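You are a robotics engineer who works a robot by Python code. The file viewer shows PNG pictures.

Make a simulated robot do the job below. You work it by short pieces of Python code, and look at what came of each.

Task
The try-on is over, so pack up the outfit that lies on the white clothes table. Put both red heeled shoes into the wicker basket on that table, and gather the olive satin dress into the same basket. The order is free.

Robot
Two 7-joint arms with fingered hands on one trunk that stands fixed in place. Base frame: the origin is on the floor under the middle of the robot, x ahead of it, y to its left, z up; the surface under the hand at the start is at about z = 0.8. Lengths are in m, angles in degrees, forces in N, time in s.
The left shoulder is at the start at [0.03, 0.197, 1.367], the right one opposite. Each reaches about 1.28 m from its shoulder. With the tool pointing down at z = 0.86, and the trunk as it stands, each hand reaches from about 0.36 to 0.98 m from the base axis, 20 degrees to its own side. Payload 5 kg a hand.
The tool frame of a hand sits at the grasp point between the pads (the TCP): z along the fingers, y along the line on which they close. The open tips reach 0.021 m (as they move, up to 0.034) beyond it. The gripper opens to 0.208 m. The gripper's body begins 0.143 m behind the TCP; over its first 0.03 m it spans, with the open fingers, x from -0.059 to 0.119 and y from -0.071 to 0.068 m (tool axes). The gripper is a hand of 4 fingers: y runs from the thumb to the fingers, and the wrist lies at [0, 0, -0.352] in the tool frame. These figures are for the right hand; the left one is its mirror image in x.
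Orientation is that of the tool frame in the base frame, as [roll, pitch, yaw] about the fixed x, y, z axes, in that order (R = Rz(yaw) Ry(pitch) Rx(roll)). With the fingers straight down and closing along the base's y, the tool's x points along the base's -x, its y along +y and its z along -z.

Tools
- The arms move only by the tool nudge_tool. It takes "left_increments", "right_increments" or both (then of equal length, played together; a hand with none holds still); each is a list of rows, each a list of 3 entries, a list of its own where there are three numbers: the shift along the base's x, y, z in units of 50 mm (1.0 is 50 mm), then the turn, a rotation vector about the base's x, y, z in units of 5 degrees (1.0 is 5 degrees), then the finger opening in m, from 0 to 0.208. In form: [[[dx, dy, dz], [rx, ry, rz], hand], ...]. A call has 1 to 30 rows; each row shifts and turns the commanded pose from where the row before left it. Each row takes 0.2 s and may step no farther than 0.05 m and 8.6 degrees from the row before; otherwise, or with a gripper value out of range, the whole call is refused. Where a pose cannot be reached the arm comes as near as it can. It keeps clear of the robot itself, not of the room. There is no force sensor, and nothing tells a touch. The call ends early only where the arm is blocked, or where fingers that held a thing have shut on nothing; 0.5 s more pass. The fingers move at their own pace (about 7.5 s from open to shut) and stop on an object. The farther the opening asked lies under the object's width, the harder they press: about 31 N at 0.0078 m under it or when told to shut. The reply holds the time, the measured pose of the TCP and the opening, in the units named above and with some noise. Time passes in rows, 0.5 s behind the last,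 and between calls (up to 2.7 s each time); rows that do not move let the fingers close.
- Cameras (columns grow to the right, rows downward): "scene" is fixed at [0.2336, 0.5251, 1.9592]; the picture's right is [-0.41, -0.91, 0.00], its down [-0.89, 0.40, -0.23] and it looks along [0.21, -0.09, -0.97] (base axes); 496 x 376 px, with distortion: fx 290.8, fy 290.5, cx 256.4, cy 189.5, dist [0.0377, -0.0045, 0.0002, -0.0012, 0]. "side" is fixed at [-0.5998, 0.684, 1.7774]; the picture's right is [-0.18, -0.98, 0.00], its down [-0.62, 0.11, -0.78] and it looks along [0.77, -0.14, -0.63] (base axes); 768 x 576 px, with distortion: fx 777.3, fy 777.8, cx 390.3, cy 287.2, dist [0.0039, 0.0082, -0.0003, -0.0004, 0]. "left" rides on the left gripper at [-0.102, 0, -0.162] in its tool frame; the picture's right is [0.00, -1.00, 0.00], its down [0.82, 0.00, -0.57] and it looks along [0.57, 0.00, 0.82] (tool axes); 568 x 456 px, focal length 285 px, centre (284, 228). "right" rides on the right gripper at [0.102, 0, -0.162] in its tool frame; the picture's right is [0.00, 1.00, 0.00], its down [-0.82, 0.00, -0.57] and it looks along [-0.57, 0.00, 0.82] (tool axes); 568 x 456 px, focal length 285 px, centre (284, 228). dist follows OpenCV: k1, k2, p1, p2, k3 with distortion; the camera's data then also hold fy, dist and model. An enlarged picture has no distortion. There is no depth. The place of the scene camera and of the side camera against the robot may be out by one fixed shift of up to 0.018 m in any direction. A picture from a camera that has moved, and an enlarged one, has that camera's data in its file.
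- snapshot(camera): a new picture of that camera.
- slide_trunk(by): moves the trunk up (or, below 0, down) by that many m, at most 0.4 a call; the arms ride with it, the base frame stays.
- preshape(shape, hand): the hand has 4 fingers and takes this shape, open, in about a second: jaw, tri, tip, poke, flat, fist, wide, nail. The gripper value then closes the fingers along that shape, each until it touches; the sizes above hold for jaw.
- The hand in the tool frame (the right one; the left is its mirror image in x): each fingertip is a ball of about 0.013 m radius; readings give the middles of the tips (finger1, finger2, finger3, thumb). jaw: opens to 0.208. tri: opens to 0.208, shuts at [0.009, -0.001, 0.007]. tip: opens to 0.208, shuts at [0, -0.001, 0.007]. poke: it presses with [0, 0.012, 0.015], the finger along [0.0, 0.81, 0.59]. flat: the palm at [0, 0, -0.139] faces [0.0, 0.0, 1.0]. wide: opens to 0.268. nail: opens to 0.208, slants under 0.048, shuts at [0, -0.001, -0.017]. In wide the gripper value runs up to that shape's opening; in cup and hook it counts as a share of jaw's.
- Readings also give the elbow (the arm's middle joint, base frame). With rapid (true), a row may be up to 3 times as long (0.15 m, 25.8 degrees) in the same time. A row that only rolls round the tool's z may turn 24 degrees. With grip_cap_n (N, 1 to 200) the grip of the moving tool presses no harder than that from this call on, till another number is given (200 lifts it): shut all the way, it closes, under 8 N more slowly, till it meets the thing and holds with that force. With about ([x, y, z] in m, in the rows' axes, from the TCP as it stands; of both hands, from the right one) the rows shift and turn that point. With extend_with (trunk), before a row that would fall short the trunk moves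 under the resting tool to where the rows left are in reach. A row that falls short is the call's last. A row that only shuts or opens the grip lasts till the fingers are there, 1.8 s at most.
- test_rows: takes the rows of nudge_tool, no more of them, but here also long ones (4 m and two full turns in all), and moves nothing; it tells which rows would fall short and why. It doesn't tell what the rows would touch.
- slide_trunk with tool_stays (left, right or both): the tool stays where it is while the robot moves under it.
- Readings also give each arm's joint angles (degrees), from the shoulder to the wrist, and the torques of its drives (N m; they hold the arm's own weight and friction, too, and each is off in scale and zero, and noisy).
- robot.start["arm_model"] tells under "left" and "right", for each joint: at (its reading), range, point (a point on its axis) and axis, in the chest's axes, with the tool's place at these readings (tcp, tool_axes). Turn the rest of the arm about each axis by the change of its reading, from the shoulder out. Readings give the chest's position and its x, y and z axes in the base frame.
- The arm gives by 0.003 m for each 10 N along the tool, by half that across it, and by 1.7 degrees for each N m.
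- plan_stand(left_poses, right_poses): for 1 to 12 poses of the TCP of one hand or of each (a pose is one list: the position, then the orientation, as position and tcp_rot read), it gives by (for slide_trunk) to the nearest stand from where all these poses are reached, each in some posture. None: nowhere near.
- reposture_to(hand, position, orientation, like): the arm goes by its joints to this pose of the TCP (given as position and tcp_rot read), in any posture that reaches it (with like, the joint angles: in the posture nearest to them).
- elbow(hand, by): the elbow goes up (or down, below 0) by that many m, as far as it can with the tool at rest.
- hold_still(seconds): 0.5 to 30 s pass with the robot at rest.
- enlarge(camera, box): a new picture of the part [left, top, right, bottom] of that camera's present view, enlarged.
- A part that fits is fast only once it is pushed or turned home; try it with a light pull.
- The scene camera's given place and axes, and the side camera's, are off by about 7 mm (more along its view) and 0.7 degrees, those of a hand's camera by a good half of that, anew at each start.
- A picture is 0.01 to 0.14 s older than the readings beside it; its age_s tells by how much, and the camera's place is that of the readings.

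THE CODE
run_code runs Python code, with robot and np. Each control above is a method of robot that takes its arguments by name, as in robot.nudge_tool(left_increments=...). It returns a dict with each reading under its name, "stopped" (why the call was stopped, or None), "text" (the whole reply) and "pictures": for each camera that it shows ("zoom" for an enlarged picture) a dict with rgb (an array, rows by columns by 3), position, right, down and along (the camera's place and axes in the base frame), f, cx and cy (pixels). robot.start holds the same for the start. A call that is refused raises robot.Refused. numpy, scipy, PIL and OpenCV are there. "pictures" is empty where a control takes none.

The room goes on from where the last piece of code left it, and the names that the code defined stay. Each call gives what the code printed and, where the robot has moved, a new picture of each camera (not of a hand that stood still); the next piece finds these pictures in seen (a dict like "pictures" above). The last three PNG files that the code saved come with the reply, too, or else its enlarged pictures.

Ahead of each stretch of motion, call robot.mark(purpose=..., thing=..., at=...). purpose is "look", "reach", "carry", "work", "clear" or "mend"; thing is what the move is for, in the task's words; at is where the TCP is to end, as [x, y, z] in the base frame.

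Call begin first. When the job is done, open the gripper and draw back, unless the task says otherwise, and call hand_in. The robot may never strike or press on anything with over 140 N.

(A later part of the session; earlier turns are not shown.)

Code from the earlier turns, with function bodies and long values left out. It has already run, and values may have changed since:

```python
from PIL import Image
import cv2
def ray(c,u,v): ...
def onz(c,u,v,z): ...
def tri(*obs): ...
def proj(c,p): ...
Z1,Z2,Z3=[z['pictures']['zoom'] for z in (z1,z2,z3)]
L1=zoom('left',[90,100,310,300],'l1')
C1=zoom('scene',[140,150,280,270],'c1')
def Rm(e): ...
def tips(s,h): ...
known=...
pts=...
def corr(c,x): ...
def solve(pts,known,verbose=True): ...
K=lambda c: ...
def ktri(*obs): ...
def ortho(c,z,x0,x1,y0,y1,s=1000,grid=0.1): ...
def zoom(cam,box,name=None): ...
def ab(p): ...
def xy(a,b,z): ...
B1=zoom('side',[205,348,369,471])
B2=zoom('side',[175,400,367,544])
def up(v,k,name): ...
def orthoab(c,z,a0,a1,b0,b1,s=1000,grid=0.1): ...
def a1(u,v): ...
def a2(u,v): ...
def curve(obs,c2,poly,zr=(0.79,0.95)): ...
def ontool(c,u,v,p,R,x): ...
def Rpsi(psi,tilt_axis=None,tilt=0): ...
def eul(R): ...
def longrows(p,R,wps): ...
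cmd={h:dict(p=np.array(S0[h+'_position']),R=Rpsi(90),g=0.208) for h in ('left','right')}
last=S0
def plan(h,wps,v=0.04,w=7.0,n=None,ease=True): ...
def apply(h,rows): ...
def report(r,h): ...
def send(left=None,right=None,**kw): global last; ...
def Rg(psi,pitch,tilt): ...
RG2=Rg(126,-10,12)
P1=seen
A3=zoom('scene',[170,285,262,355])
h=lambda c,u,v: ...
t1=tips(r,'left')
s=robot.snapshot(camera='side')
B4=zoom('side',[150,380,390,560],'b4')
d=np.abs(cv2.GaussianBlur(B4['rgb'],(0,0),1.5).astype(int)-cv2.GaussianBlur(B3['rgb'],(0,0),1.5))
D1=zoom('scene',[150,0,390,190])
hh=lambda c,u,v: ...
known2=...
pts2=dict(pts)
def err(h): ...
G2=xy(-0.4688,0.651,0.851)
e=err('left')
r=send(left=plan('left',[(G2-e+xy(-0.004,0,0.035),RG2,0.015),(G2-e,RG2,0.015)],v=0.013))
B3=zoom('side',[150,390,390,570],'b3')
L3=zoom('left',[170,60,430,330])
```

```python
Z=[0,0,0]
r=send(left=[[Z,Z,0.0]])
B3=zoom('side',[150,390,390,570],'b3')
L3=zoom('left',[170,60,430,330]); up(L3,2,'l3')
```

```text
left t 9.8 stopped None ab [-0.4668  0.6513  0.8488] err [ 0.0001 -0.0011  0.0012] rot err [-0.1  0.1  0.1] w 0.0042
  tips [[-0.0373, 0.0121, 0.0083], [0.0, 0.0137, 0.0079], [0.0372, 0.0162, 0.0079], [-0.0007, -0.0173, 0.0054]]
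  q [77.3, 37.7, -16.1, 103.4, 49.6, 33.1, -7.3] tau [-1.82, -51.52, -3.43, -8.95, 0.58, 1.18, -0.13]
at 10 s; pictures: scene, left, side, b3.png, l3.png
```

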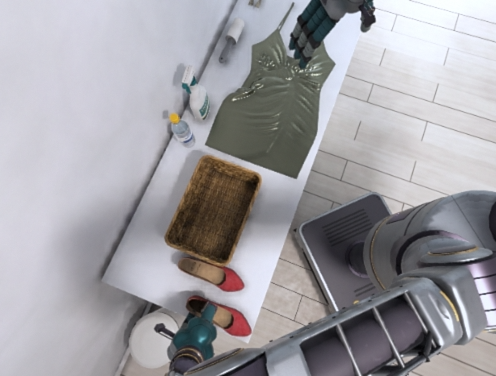

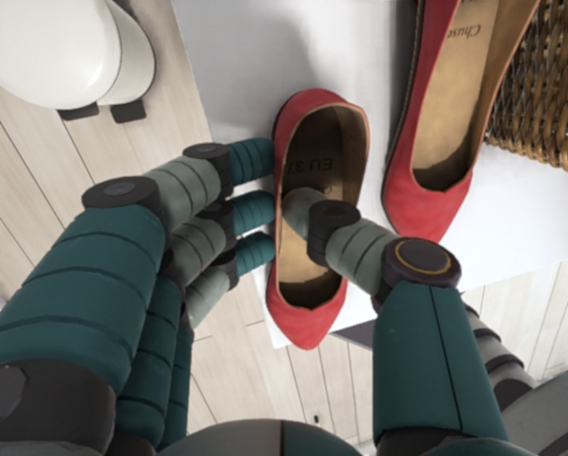

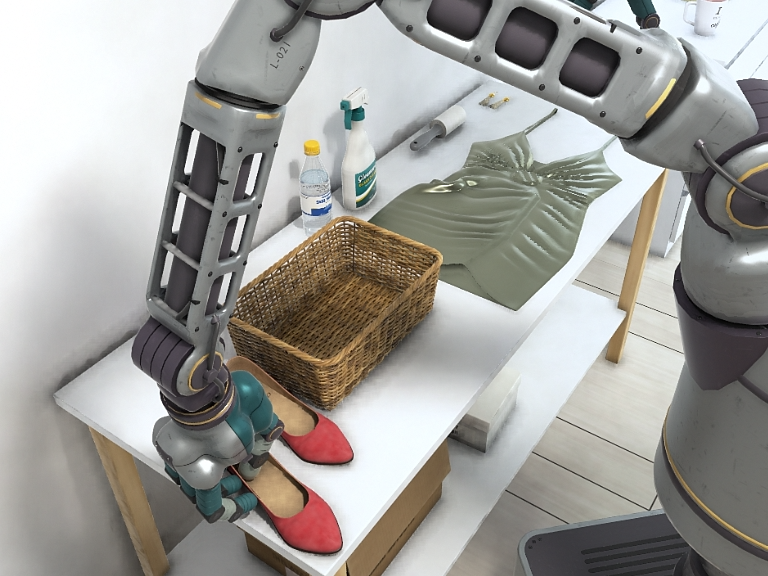

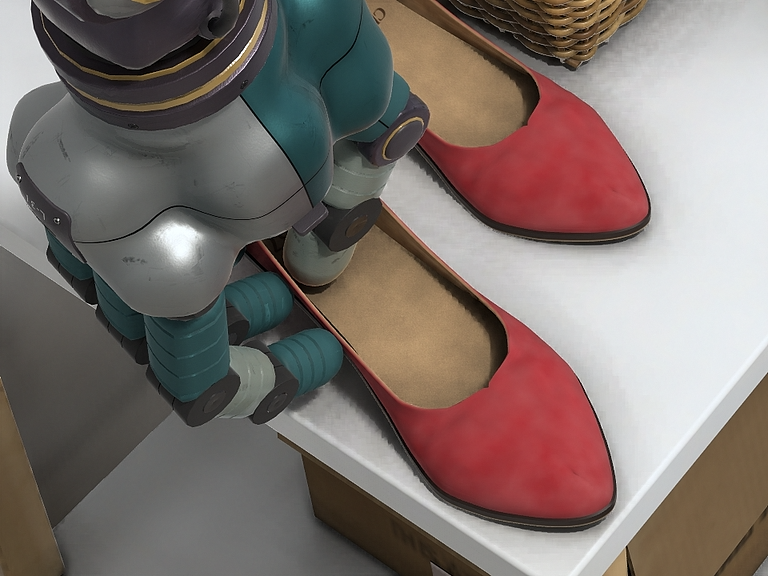

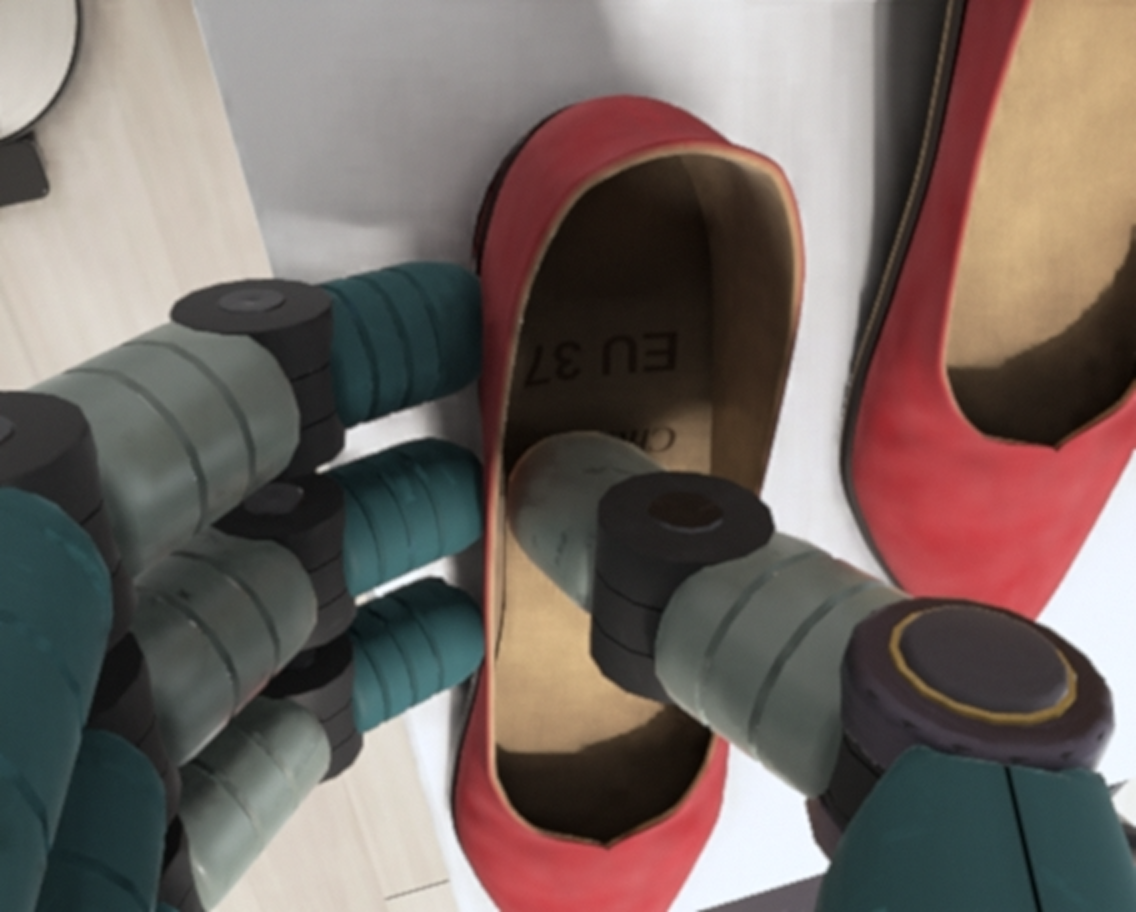

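```python
grasp2=dict(p=np.array(last['left_position']),R=Rm(last['left_tcp_rot']),L=L3)
robot.mark(purpose='carry',thing='red heeled shoe (outer one)',at=[float(x) for x in xy(-0.16,0.772,0.858)])
r=send(left=plan('left',[(cmd['left']['p']+xy(0.008,0.012,0.045),RG2,0.0)],v=0.015))
B3=zoom('side',[150,370,390,550],'b3')
L4=zoom('left',[170,60,430,330]); up(L4,2,'l3')
```

```text
left t 11.3 stopped None ab [-0.4578  0.6623  0.895 ] err [ 0.0001 -0.0025  0.0024] rot err [0.1 0.1 0.2] w 0.0042
  tips [[-0.0373, 0.0121, 0.0083], [0.0, 0.0137, 0.0079], [0.0372, 0.0162, 0.0079], [0.0001, -0.0157, 0.0053]]
  q [74.1, 33.0, -18.5, 105.2, 46.7, 35.0, -3.0] tau [-1.11, -50.07, -3.68, -10.29, 0.73, 1.22, -0.04]
at 11 s; pictures: scene, left, side, b3.png, l3.png
```

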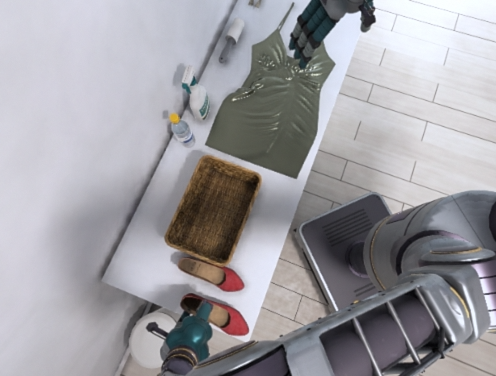

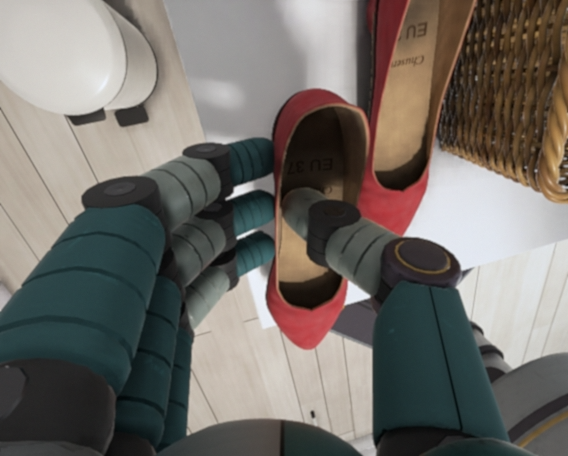

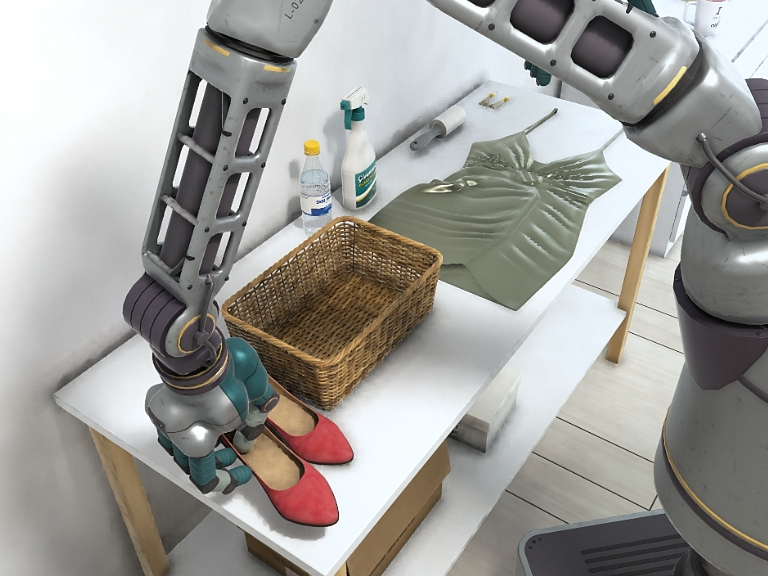

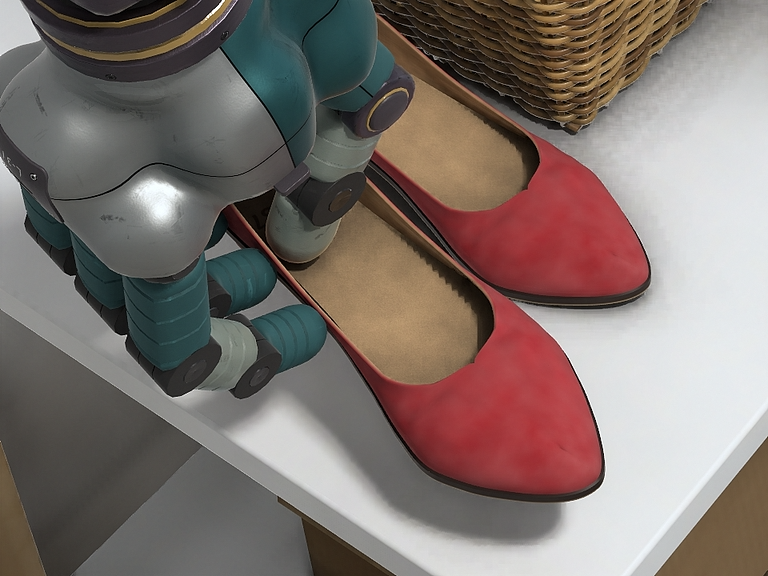

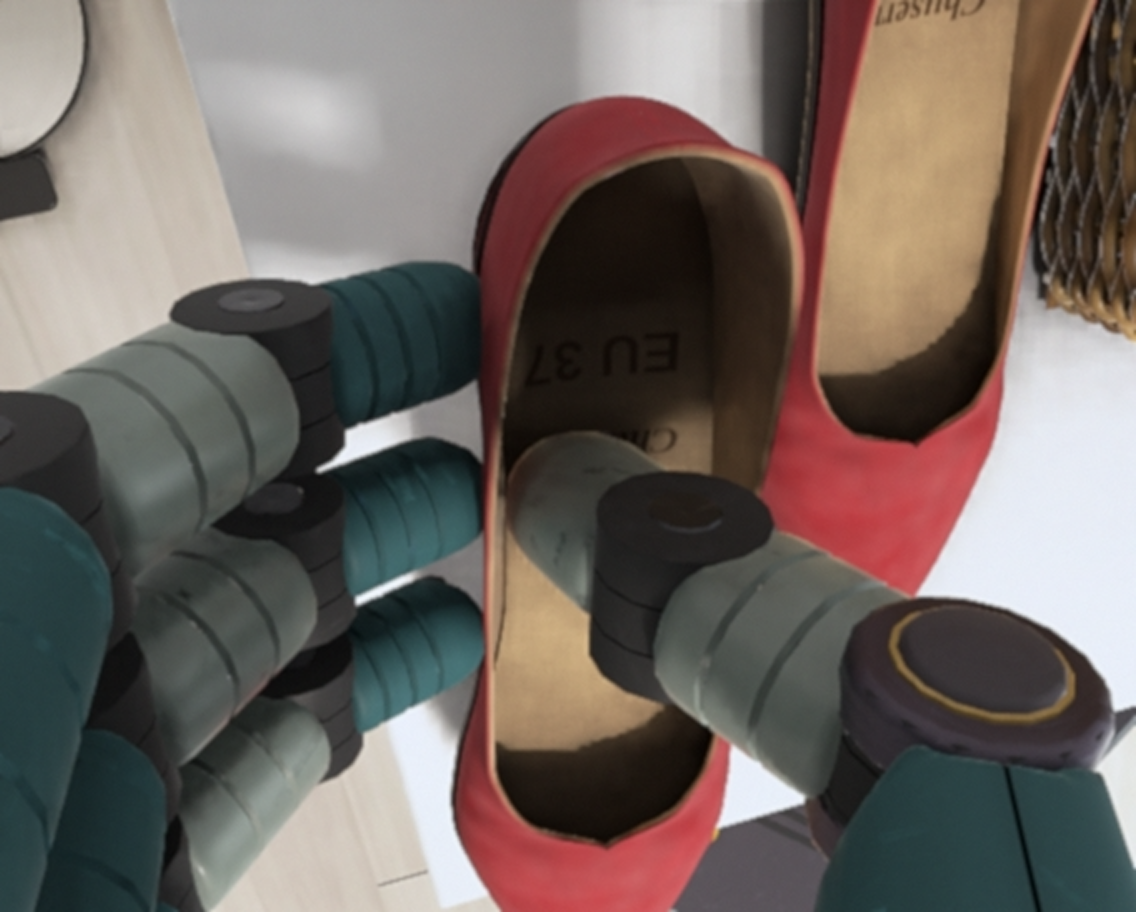

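```python
PL2=xy(-0.177,0.780,0.857); RP2=Rg(216,-10,12)
rows=plan('left',[(xy(-0.43,0.685,0.99),Rg(140,-10,12),0),(xy(-0.30,0.745,1.03),Rg(190,-10,12),0),(xy(-0.195,0.775,1.015),Rg(213,-10,12),0),(xy(-0.177,0.779,0.985),RP2,0)],v=0.032,w=7)
print(len(rows),robot.test_rows(left_increments=rows)['text'])
robot.mark(purpose='carry',thing='red heeled shoe (outer one)',at=[float(x) for x in PL2])
r=send(left=rows)
```

```text
17 every row is in reach
left fingertips at the last pose, as now bent (base frame): [[0.395, 0.7, 0.984], [0.415, 0.669, 0.977], [0.434, 0.638, 0.97], [0.439, 0.685, 0.986]]
left t 15.4 stopped None ab [-0.1746  0.7775  0.9867] err [ 0.0006 -0.0028  0.0017] rot err [-0.5  0.2 -0.1] w 0.0038
  tips [[-0.0373, 0.0121, 0.0083], [0.0, 0.0137, 0.0079], [0.0369, 0.0157, 0.0081], [-0.0004, -0.0171, 0.0056]]
  q [-0.6, 35.7, -57.7, 120.2, 41.5, 12.3, 131.7] tau [-9.64, -31.53, -8.17, -10.84, 0.34, -1.37, -0.14]
at 15 s; pictures: scene, left, side
```

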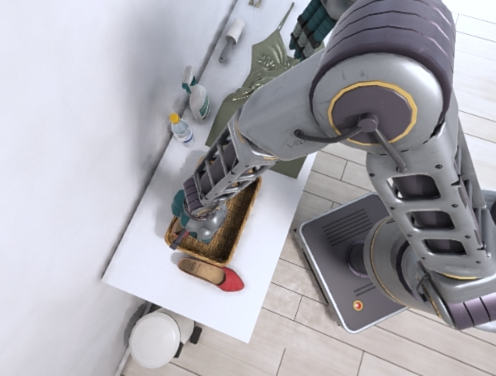

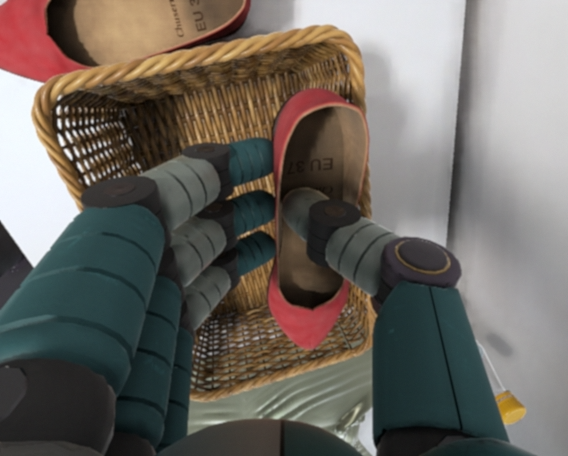

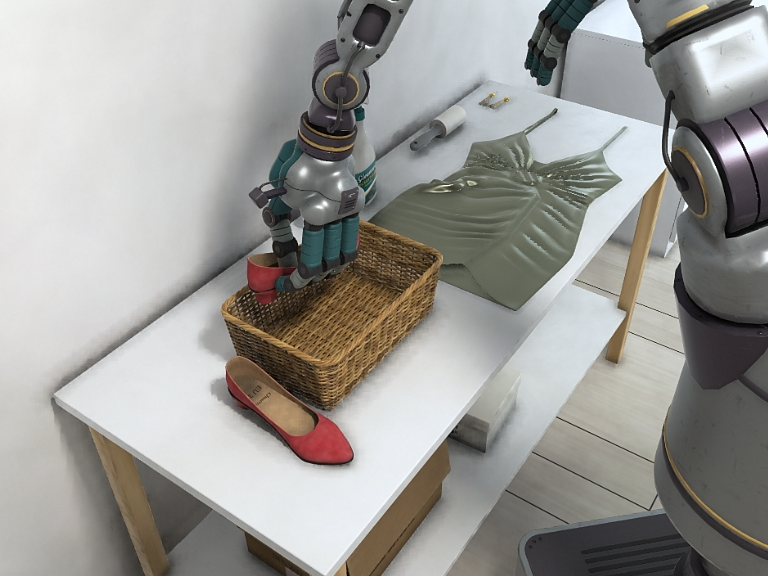

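```python
def tag(P):
    for k in P: P[k]['m']=k
    return P
P2=tag(seen)
Image.fromarray(np.hstack([orthoab(K(P2['left']),0.921,-0.32,0.12,0.58,0.92,1400,0.05),orthoab(K(P2['left']),0.805,-0.32,0.12,0.58,0.92,1400,0.05)])).save('o1.png')
Lz=zoom('left',[150,70,330,215])
for z in np.arange(0.796,0.82,0.003):
    g=lambda im: cv2.cvtColor(im,cv2.COLOR_RGB2GRAY).astype(np.float32)
    hp=lambda x: x-cv2.GaussianBlur(x,(0,0),8)
    a=hp(g(orthoab(K(Lz),z,-0.255,-0.215,0.74,0.80,2000,0))); b=hp(g(orthoab(K(C1),z,-0.261,-0.209,0.734,0.806,2000,0)))
    m=cv2.matchTemplate(b,a,cv2.TM_CCOEFF_NORMED); _,mx,_,loc=cv2.minMaxLoc(m); print(round(z,3),round(mx,2),(np.array(loc)-12)/2)
```

```text
0.796 0.84 [-0.5 -2. ]
0.799 0.85 [ 0.  -1.5]
0.802 0.85 [ 0. -1.]
0.805 0.84 [ 0.5 -0.5]
0.808 0.83 [0.5 0. ]
0.811 0.8 [0.5 0.5]
0.814 0.76 [1. 1.]
0.817 0.72 [1.  1.5]
at 15 s; pictures: o1.png
```

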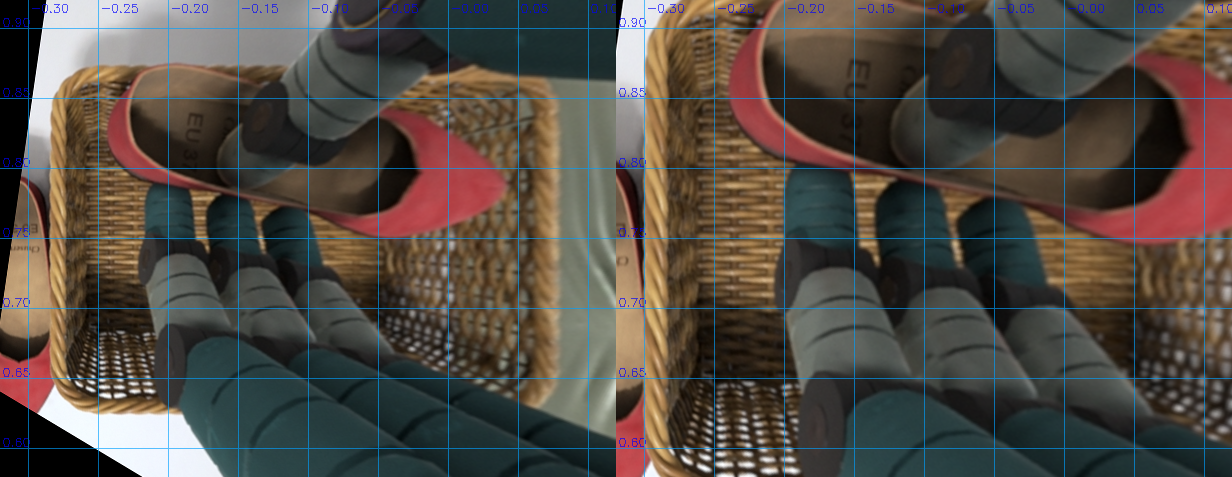

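```python
e=err('left'); e[2]=0.0005
robot.mark(purpose='carry',thing='red heeled shoe (outer one)',at=[float(x) for x in PL2])
r=send(left=plan('left',[(PL2-e,RP2,0)],v=0.02))
B3=zoom('side',[200,200,460,420],'b3')
```

```text
left t 17.8 stopped None ab [-0.1795  0.7798  0.8595] err [-0.0013 -0.0012  0.003 ] rot err [-0.1  0.   0. ] w 0.0037
  tips [[-0.0368, 0.013, 0.0069], [0.0, 0.0137, 0.0079], [0.0369, 0.0157, 0.0081], [-0.0004, -0.0171, 0.0056]]
  q [24.5, 41.3, -30.2, 116.5, 45.8, -3.2, 124.7] tau [-10.81, -44.71, -3.07, -7.79, 0.07, -1.39, -0.13]
at 18 s; pictures: scene, left, side, b3.png
```

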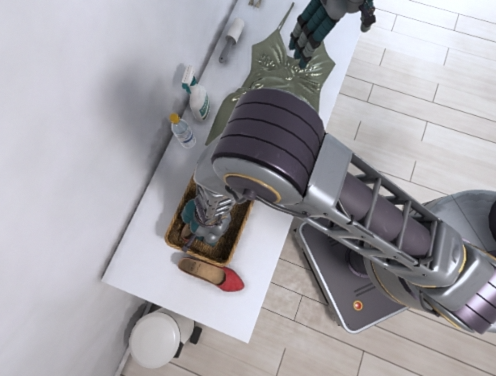

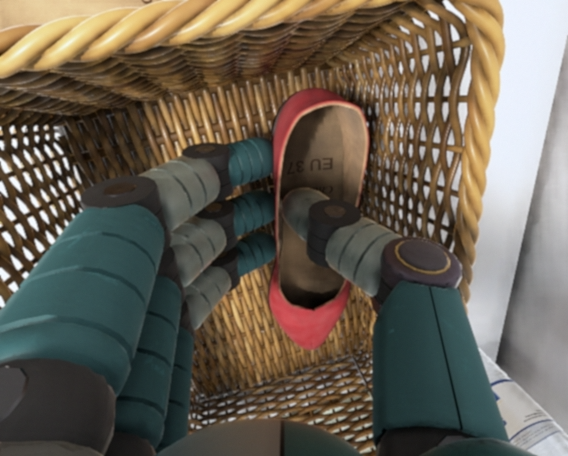

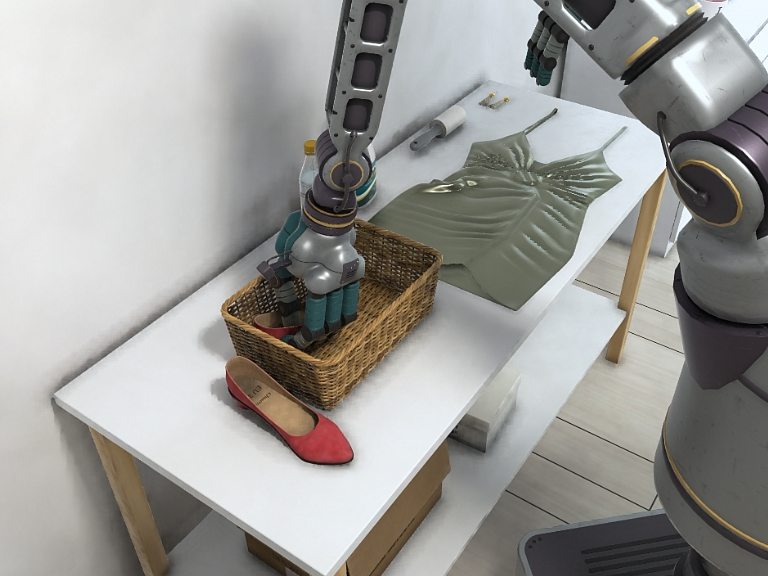

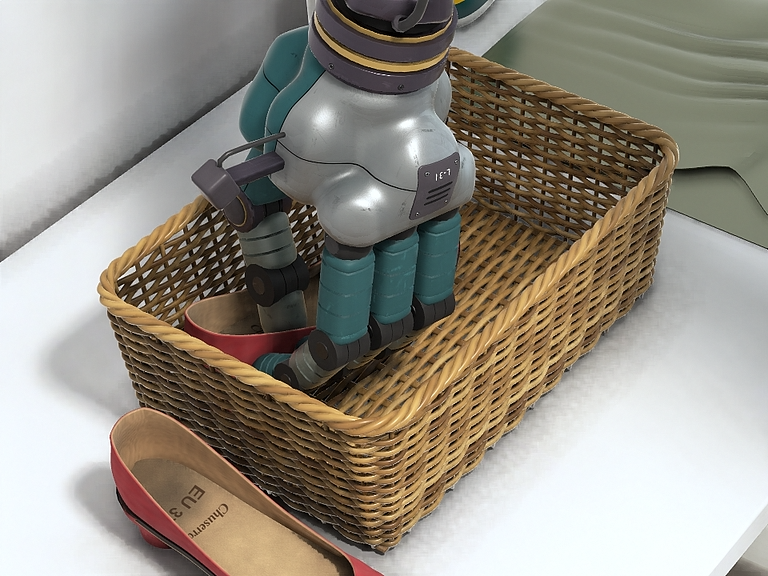

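```python
pp=np.array([0.1512,0.802,0.9294]);RR=Rm([-167.9,10,-143.8])
pip=ontool(P1['left'],438,257,pp,RR,-0.019);pipo=ontool(P1['left'],476,270,pp,RR,-0.017);dip=ontool(P1['left'],347,209,pp,RR,-0.016)
fp=ontool(P1['left'],102,187,pp,RR,-0.053);fd=ontool(P1['left'],188,149,pp,RR,-0.052)
print(pip,pipo,dip,fp,fd)
G1=xy(-0.3535,0.733,0.848)
for t in (12,16,20,22,25,28):
    R=Rg(130,-10,t)
    print(t,[ab(G1+R@np.array([0,q[1]+s,q[2]])).round(3) for q,s in ((pip,.002),(dip,.002),([0,-.023,.006],0),([0,.021,.008],0),(fd,-.002))], ab(G1+R@[.037,fd[1],fd[2]]).round(3),ab(G1+R@[.037,.021,.008]).round(3))
```

```text
[-0.019      -0.07126752 -0.06771247] [-0.017      -0.08555046 -0.07377286] [-0.016      -0.03950806 -0.02204171] [-0.053       0.06463848 -0.06882493] [-0.052       0.04523354 -0.02475212]
12 [array([-0.301,  0.714,  0.927]), array([-0.322,  0.725,  0.877]), array([-0.33 ,  0.731,  0.847]), array([-0.372,  0.737,  0.836]), array([-0.401,  0.735,  0.863])] [-0.406  0.698  0.856] [-0.375  0.7    0.83 ]
16 [array([-0.307,  0.714,  0.931]), array([-0.324,  0.725,  0.879]), array([-0.33 ,  0.731,  0.849]), array([-0.371,  0.737,  0.835]), array([-0.402,  0.735,  0.86 ])] [-0.407  0.699  0.853] [-0.374  0.701  0.828]
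20 [array([-0.313,  0.714,  0.934]), array([-0.326,  0.725,  0.881]), array([-0.33 ,  0.731,  0.85 ]), array([-0.37 ,  0.737,  0.834]), array([-0.403,  0.736,  0.856])] [-0.408  0.7    0.849] [-0.373  0.701  0.827]
22 [array([-0.316,  0.714,  0.935]), array([-0.328,  0.725,  0.882]), array([-0.33 ,  0.73 ,  0.851]), array([-0.37 ,  0.737,  0.833]), array([-0.403,  0.736,  0.855])] [-0.408  0.7    0.847] [-0.373  0.701  0.827]
25 [array([-0.321,  0.714,  0.937]), array([-0.329,  0.725,  0.883]), array([-0.33 ,  0.73 ,  0.852]), array([-0.369,  0.737,  0.832]), array([-0.403,  0.737,  0.852])] [-0.408  0.701  0.845] [-0.372  0.701  0.826]
28 [array([-0.326,  0.714,  0.939]), array([-0.331,  0.725,  0.885]), array([-0.331,  0.73 ,  0.853]), array([-0.368,  0.737,  0.831]), array([-0.403,  0.737,  0.85 ])] [-0.408  0.701  0.842] [-0.371  0.701  0.825]
at 18 s; pictures: none, as the robot has not moved
```

```python
G1=xy(-0.3535,0.733,0.8475); RG1=Rg(130,-10,19)
c=cmd['left']['p'].copy()
robot.mark(purpose='clear',thing='red heeled shoe (outer one)',at=[float(x) for x in c+xy(0,-0.005,0.06)])
r=send(left=[[Z,Z,0.016]]+plan('left',[(c+xy(0,-0.005,0.06),RP2,0.016)],v=0.02))
P3={'left':robot.snapshot(camera='left')['pictures']['left']}
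```

```text
left t 20.5 stopped None ab [-0.1788  0.7758  0.9194] err [-0.     -0.001   0.0029] rot err [-0.2 -0.  -0.1] w 0.0163
  tips [[-0.0366, 0.0206, 0.0083], [-0.0001, 0.0207, 0.0081], [0.0368, 0.02, 0.0081], [-0.0007, -0.0234, 0.0047]]
  q [13.8, 37.4, -41.9, 119.4, 47.2, 3.1, 124.5] tau [-9.28, -37.79, -5.63, -9.03, 0.26, -1.27, 0.1]
at 21 s; pictures: scene, left, side
```

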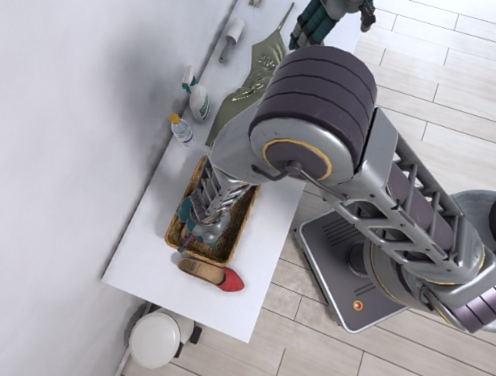

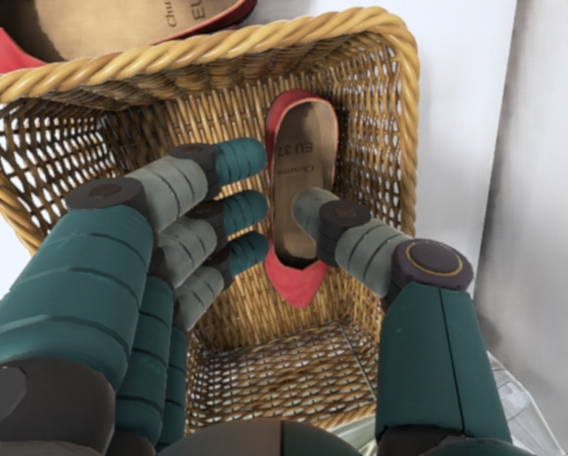

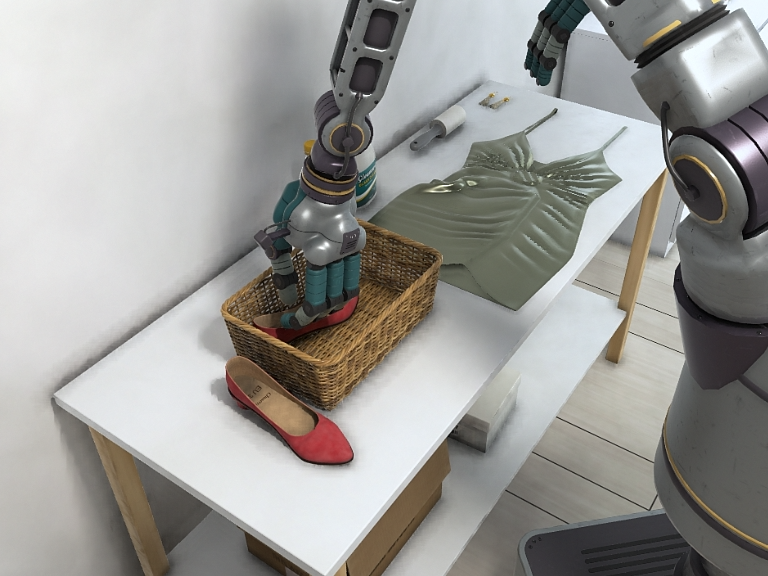

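```python
rows=plan('left',[(xy(-0.195,0.77,0.98),Rg(205,-10,13),0.016),(xy(-0.28,0.75,0.998),Rg(165,-10,16),0.016),(xy(-0.352,0.736,0.97),Rg(135,-10,18),0.016),(xy(-0.362,0.734,0.925),RG1,0.016)],v=0.035,w=7.5)
print(len(rows),robot.test_rows(left_increments=rows)['text'])
robot.mark(purpose='reach',thing='red heeled shoe (next to the basket)',at=[float(x) for x in G1])
r=send(left=rows)
B3=zoom('side',[170,310,410,490],'b3')
L3=zoom('left',[170,60,430,330]); up(L3,2,'l3')
C2=zoom('scene',[150,145,280,305])
Image.fromarray(orthoab(K(C2),0.82,-0.42,0.12,0.52,0.92,1800,0.05)).save('o2.png')
```

```text
15 every row is in reach
left fingertips at the last pose, as now bent (base frame): [[0.281, 0.812, 0.92], [0.254, 0.788, 0.913], [0.226, 0.764, 0.907], [0.277, 0.755, 0.93]]
left t 24.2 stopped None ab [-0.3602  0.733   0.9274] err [ 0.0006 -0.002   0.0024] rot err [-0.1  0.  -0.1] w 0.0163
  tips [[-0.0366, 0.0206, 0.0083], [-0.0001, 0.0207, 0.0081], [0.0365, 0.0211, 0.0082], [-0.0007, -0.0234, 0.0047]]
  q [80.7, 31.1, 1.3, 102.5, 29.9, 35.5, 22.1] tau [-3.42, -50.89, 2.71, -11.71, 1.23, 1.19, -0.02]
at 24 s; pictures: scene, left, side, b3.png, l3.png, o2.png
```

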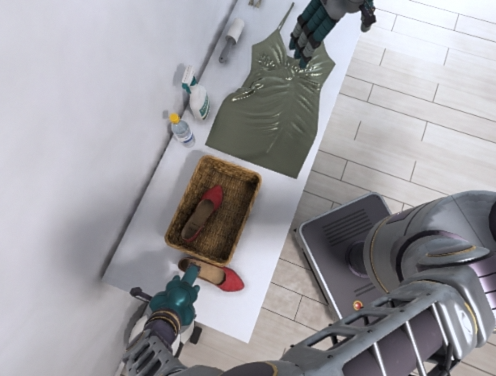

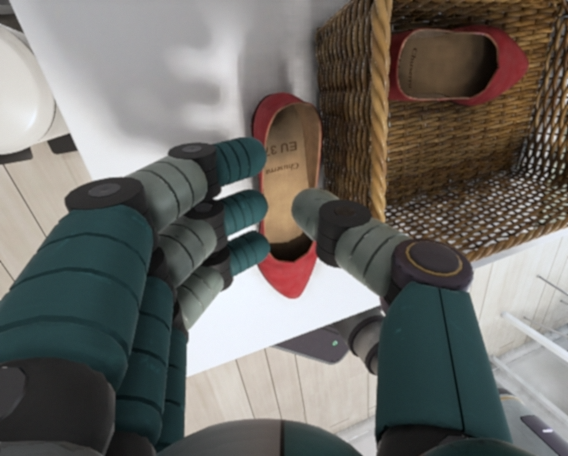

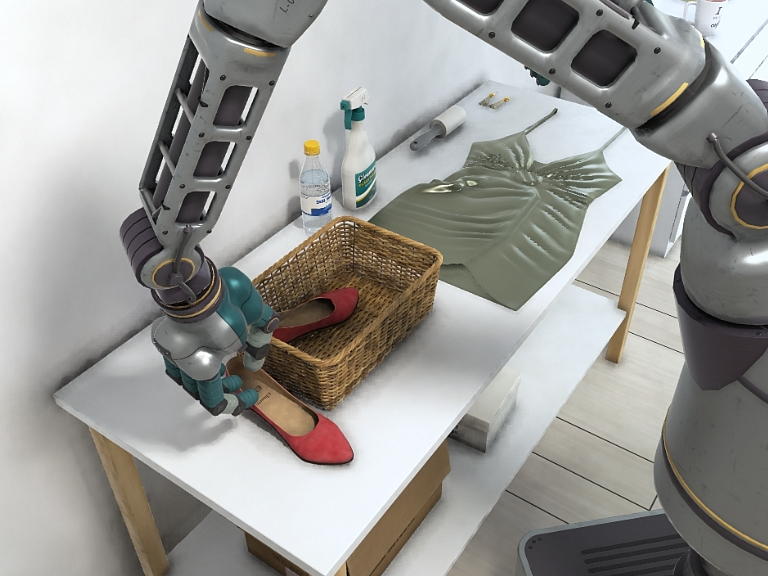

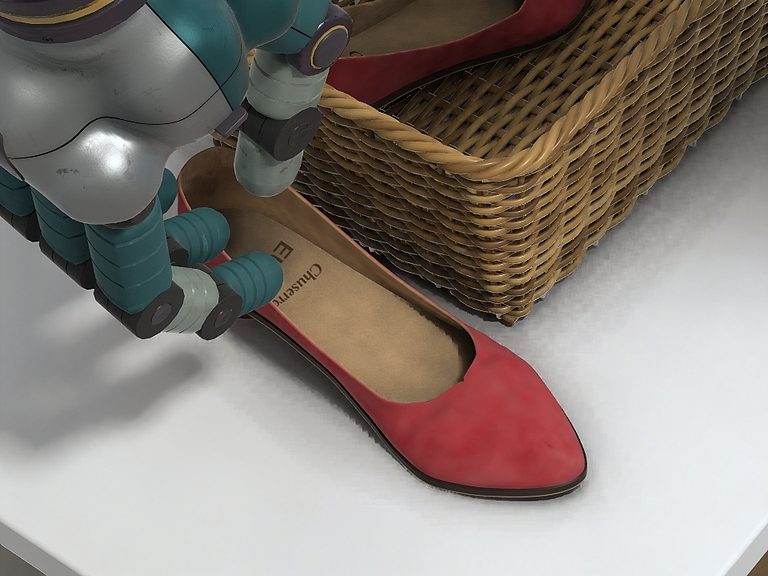

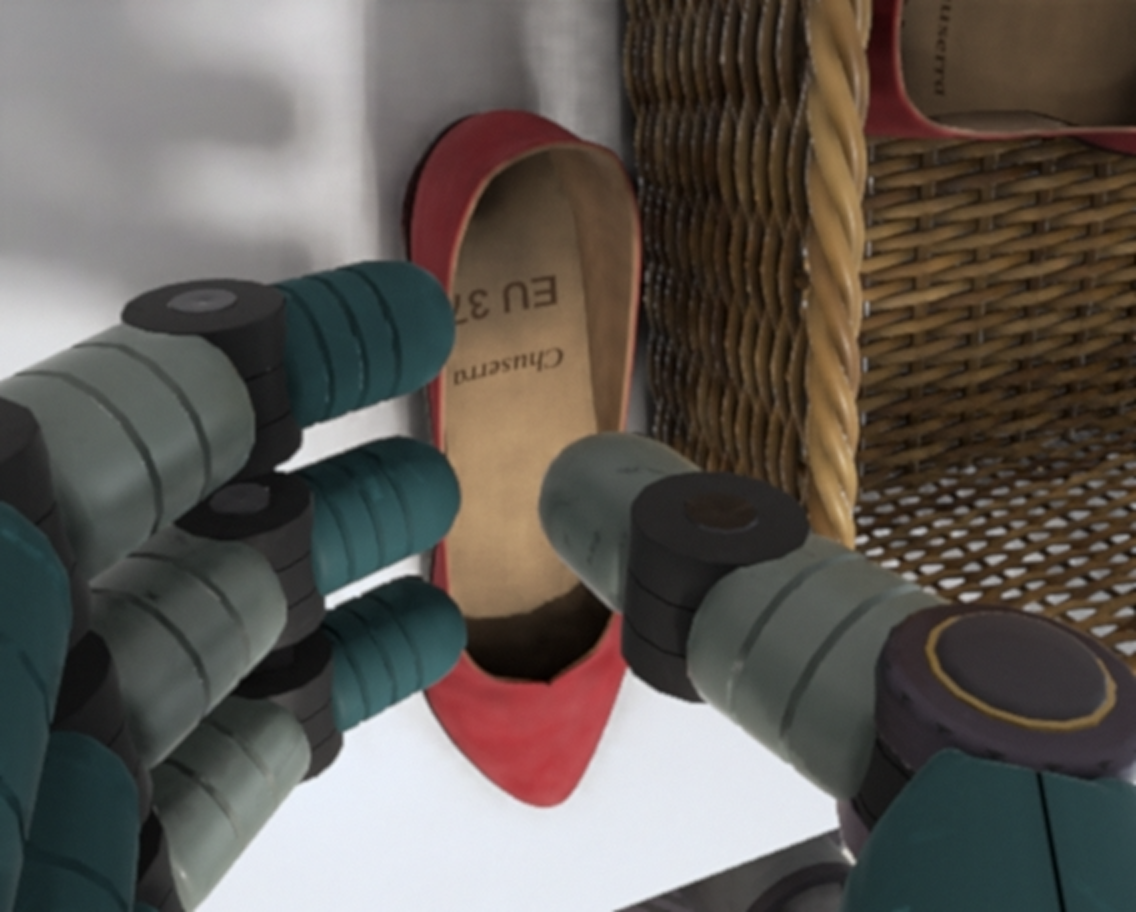

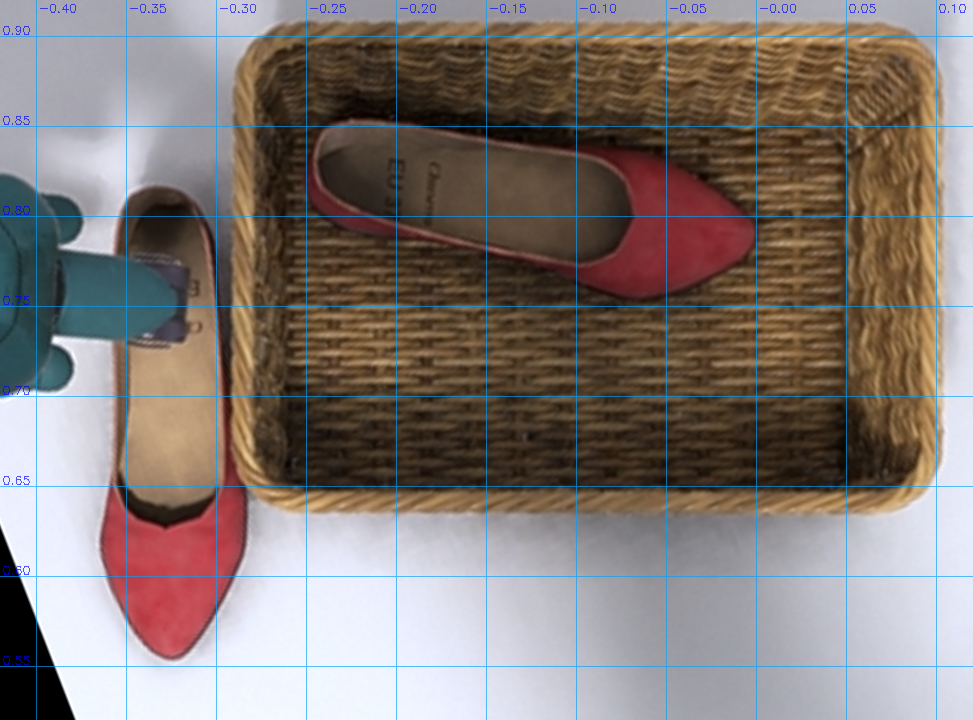

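```python
print(ab(ktri(hh(L3,550,684),(B3,463,380))[0]),ab(ktri(hh(L3,554,357),(B3,315,271))[0]))
e=np.array([0.0,-0.0015,0.002])
robot.mark(purpose='reach',thing='red heeled shoe (next to the basket)',at=[float(x) for x in G1])
r=send(left=plan('left',[(G1-e+xy(-0.003,0,0.035),RG1,0.016),(G1-e,RG1,0.016)],v=0.014))
B3=zoom('side',[170,310,410,490],'b3')
L3=zoom('left',[170,60,500,330]); up(L3,2,'l3')
```

```text
[-0.32675404  0.62571879  0.8328    ] [-0.31070272  0.73652242  0.8292    ]
left t 26.1 stopped None ab [-0.354   0.7337  0.8478] err [ 0.0002 -0.0007  0.0023] rot err [-0.1  0.  -0.1] w 0.0163
  tips [[-0.0366, 0.0206, 0.0083], [-0.0001, 0.0207, 0.0081], [0.0365, 0.0211, 0.0082], [-0.0007, -0.0234, 0.0047]]
  q [81.9, 39.1, 3.0, 100.2, 32.3, 30.1, 18.4] tau [-1.28, -51.91, 3.8, -9.08, 0.83, 1.21, -0.26]
at 26 s; pictures: scene, left, side, b3.png, l3.png
```

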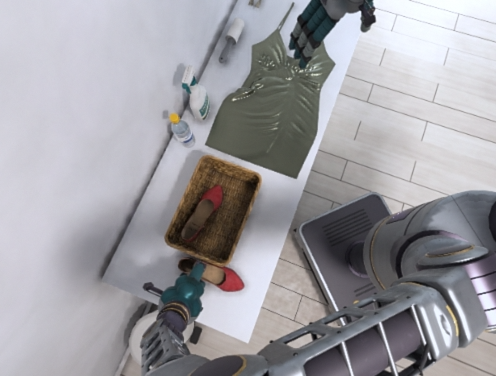

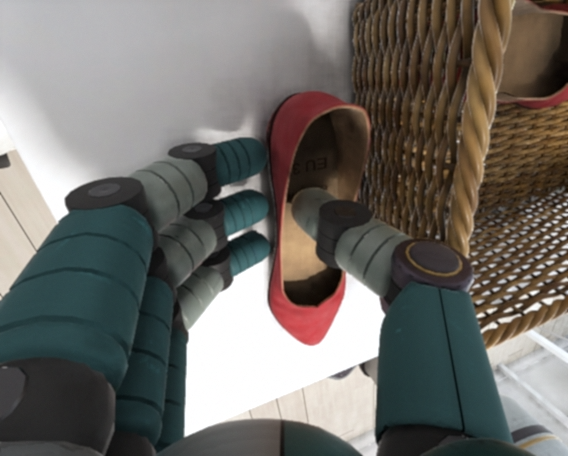

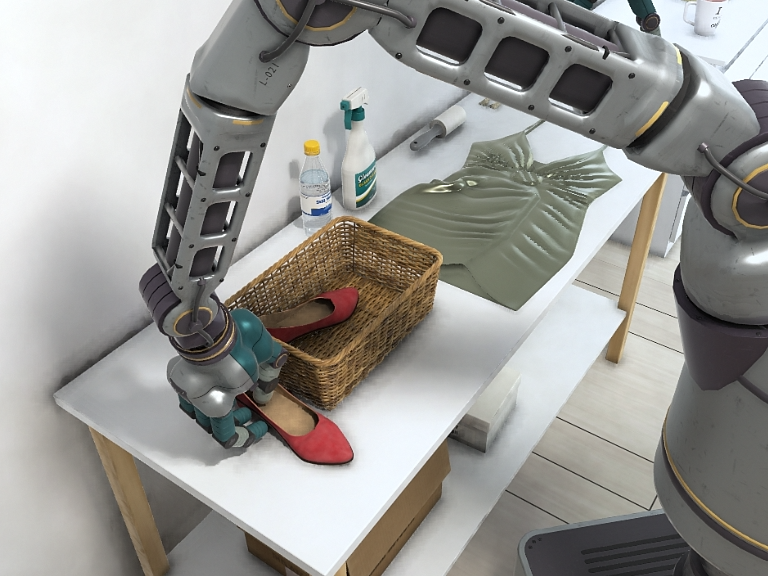

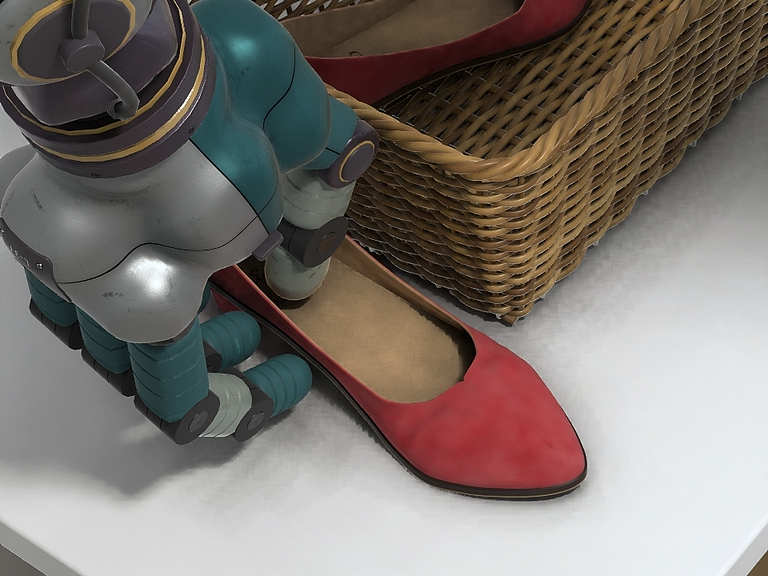

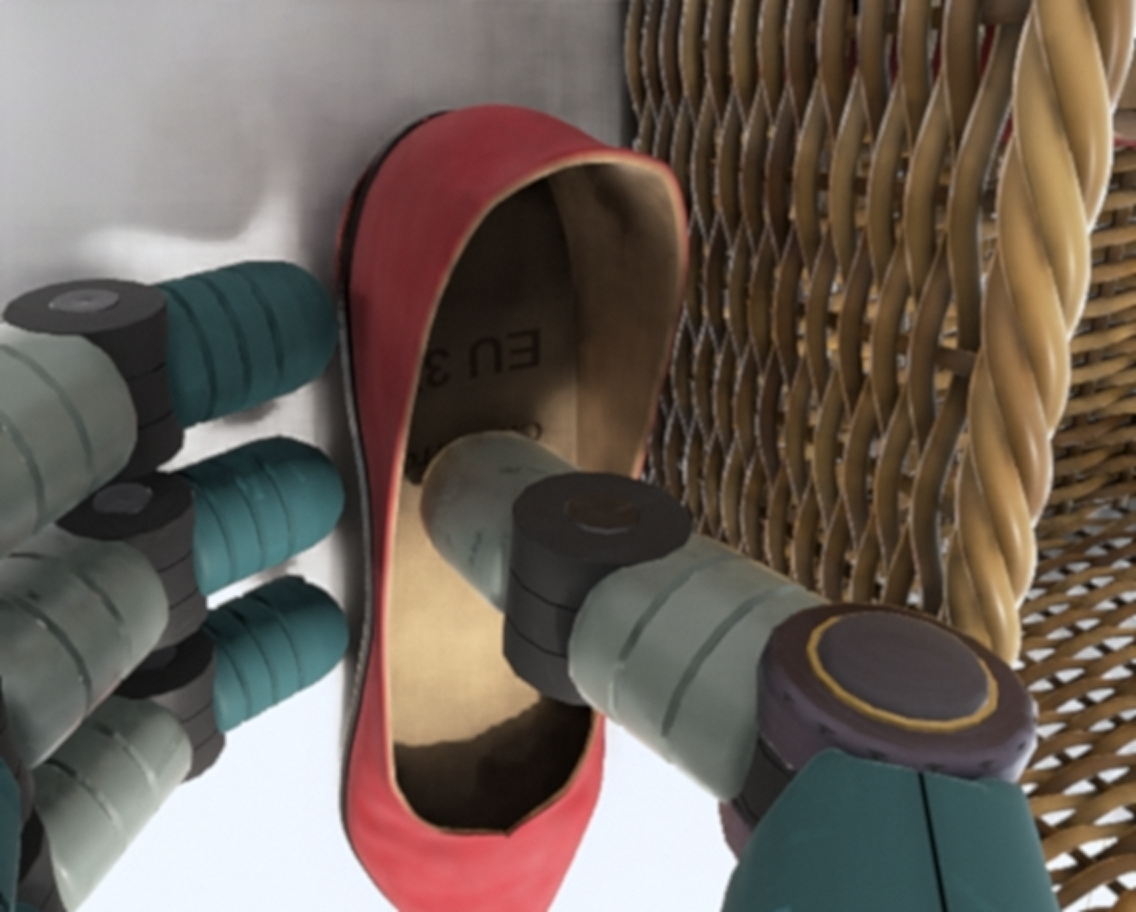

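```python
Lpre=L3
r=send(left=[[Z,Z,0.0]])
grasp1=dict(p=np.array(last['left_position']),R=Rm(last['left_tcp_rot']))
if 0.002<r['left_gripper_width']<0.012:
    robot.mark(purpose='carry',thing='red heeled shoe (next to the basket)',at=[float(x) for x in xy(-0.035,0.72,0.858)])
    r=send(left=plan('left',[(cmd['left']['p']+xy(-0.014,0,0.045),RG1,0.0)],v=0.015))
B3=zoom('side',[170,310,410,490],'b3')
L3=zoom('left',[170,60,430,360]); up(L3,2,'l3')
```

```text
left t 27.5 stopped None ab [-0.3544  0.7334  0.8478] err [-0.0003 -0.0006  0.0023] rot err [0.1 0.2 0. ] w 0.0058
  tips [[-0.0369, 0.0129, 0.0082], [0.0007, 0.0143, 0.008], [0.0372, 0.0139, 0.0078], [0.0001, -0.0164, 0.0046]]
  q [81.8, 39.0, 2.9, 100.4, 32.2, 29.8, 18.5] tau [-2.9, -52.8, 3.74, -8.27, 1.05, 1.44, -0.11]
left t 29.1 stopped None ab [-0.3683  0.7326  0.8943] err [-0.0008 -0.0012  0.0038] rot err [0.2 0.1 0.1] w 0.0061
  tips [[-0.0369, 0.0129, 0.0082], [0.0007, 0.0143, 0.008], [0.0372, 0.0139, 0.0078], [0.0001, -0.0164, 0.0046]]
  q [82.5, 34.6, 2.6, 101.2, 30.2, 33.3, 20.5] tau [-1.68, -52.47, 4.34, -11.69, 1.05, 1.43, 0.04]
at 29 s; pictures: scene, left, side, b3.png, l3.png
```

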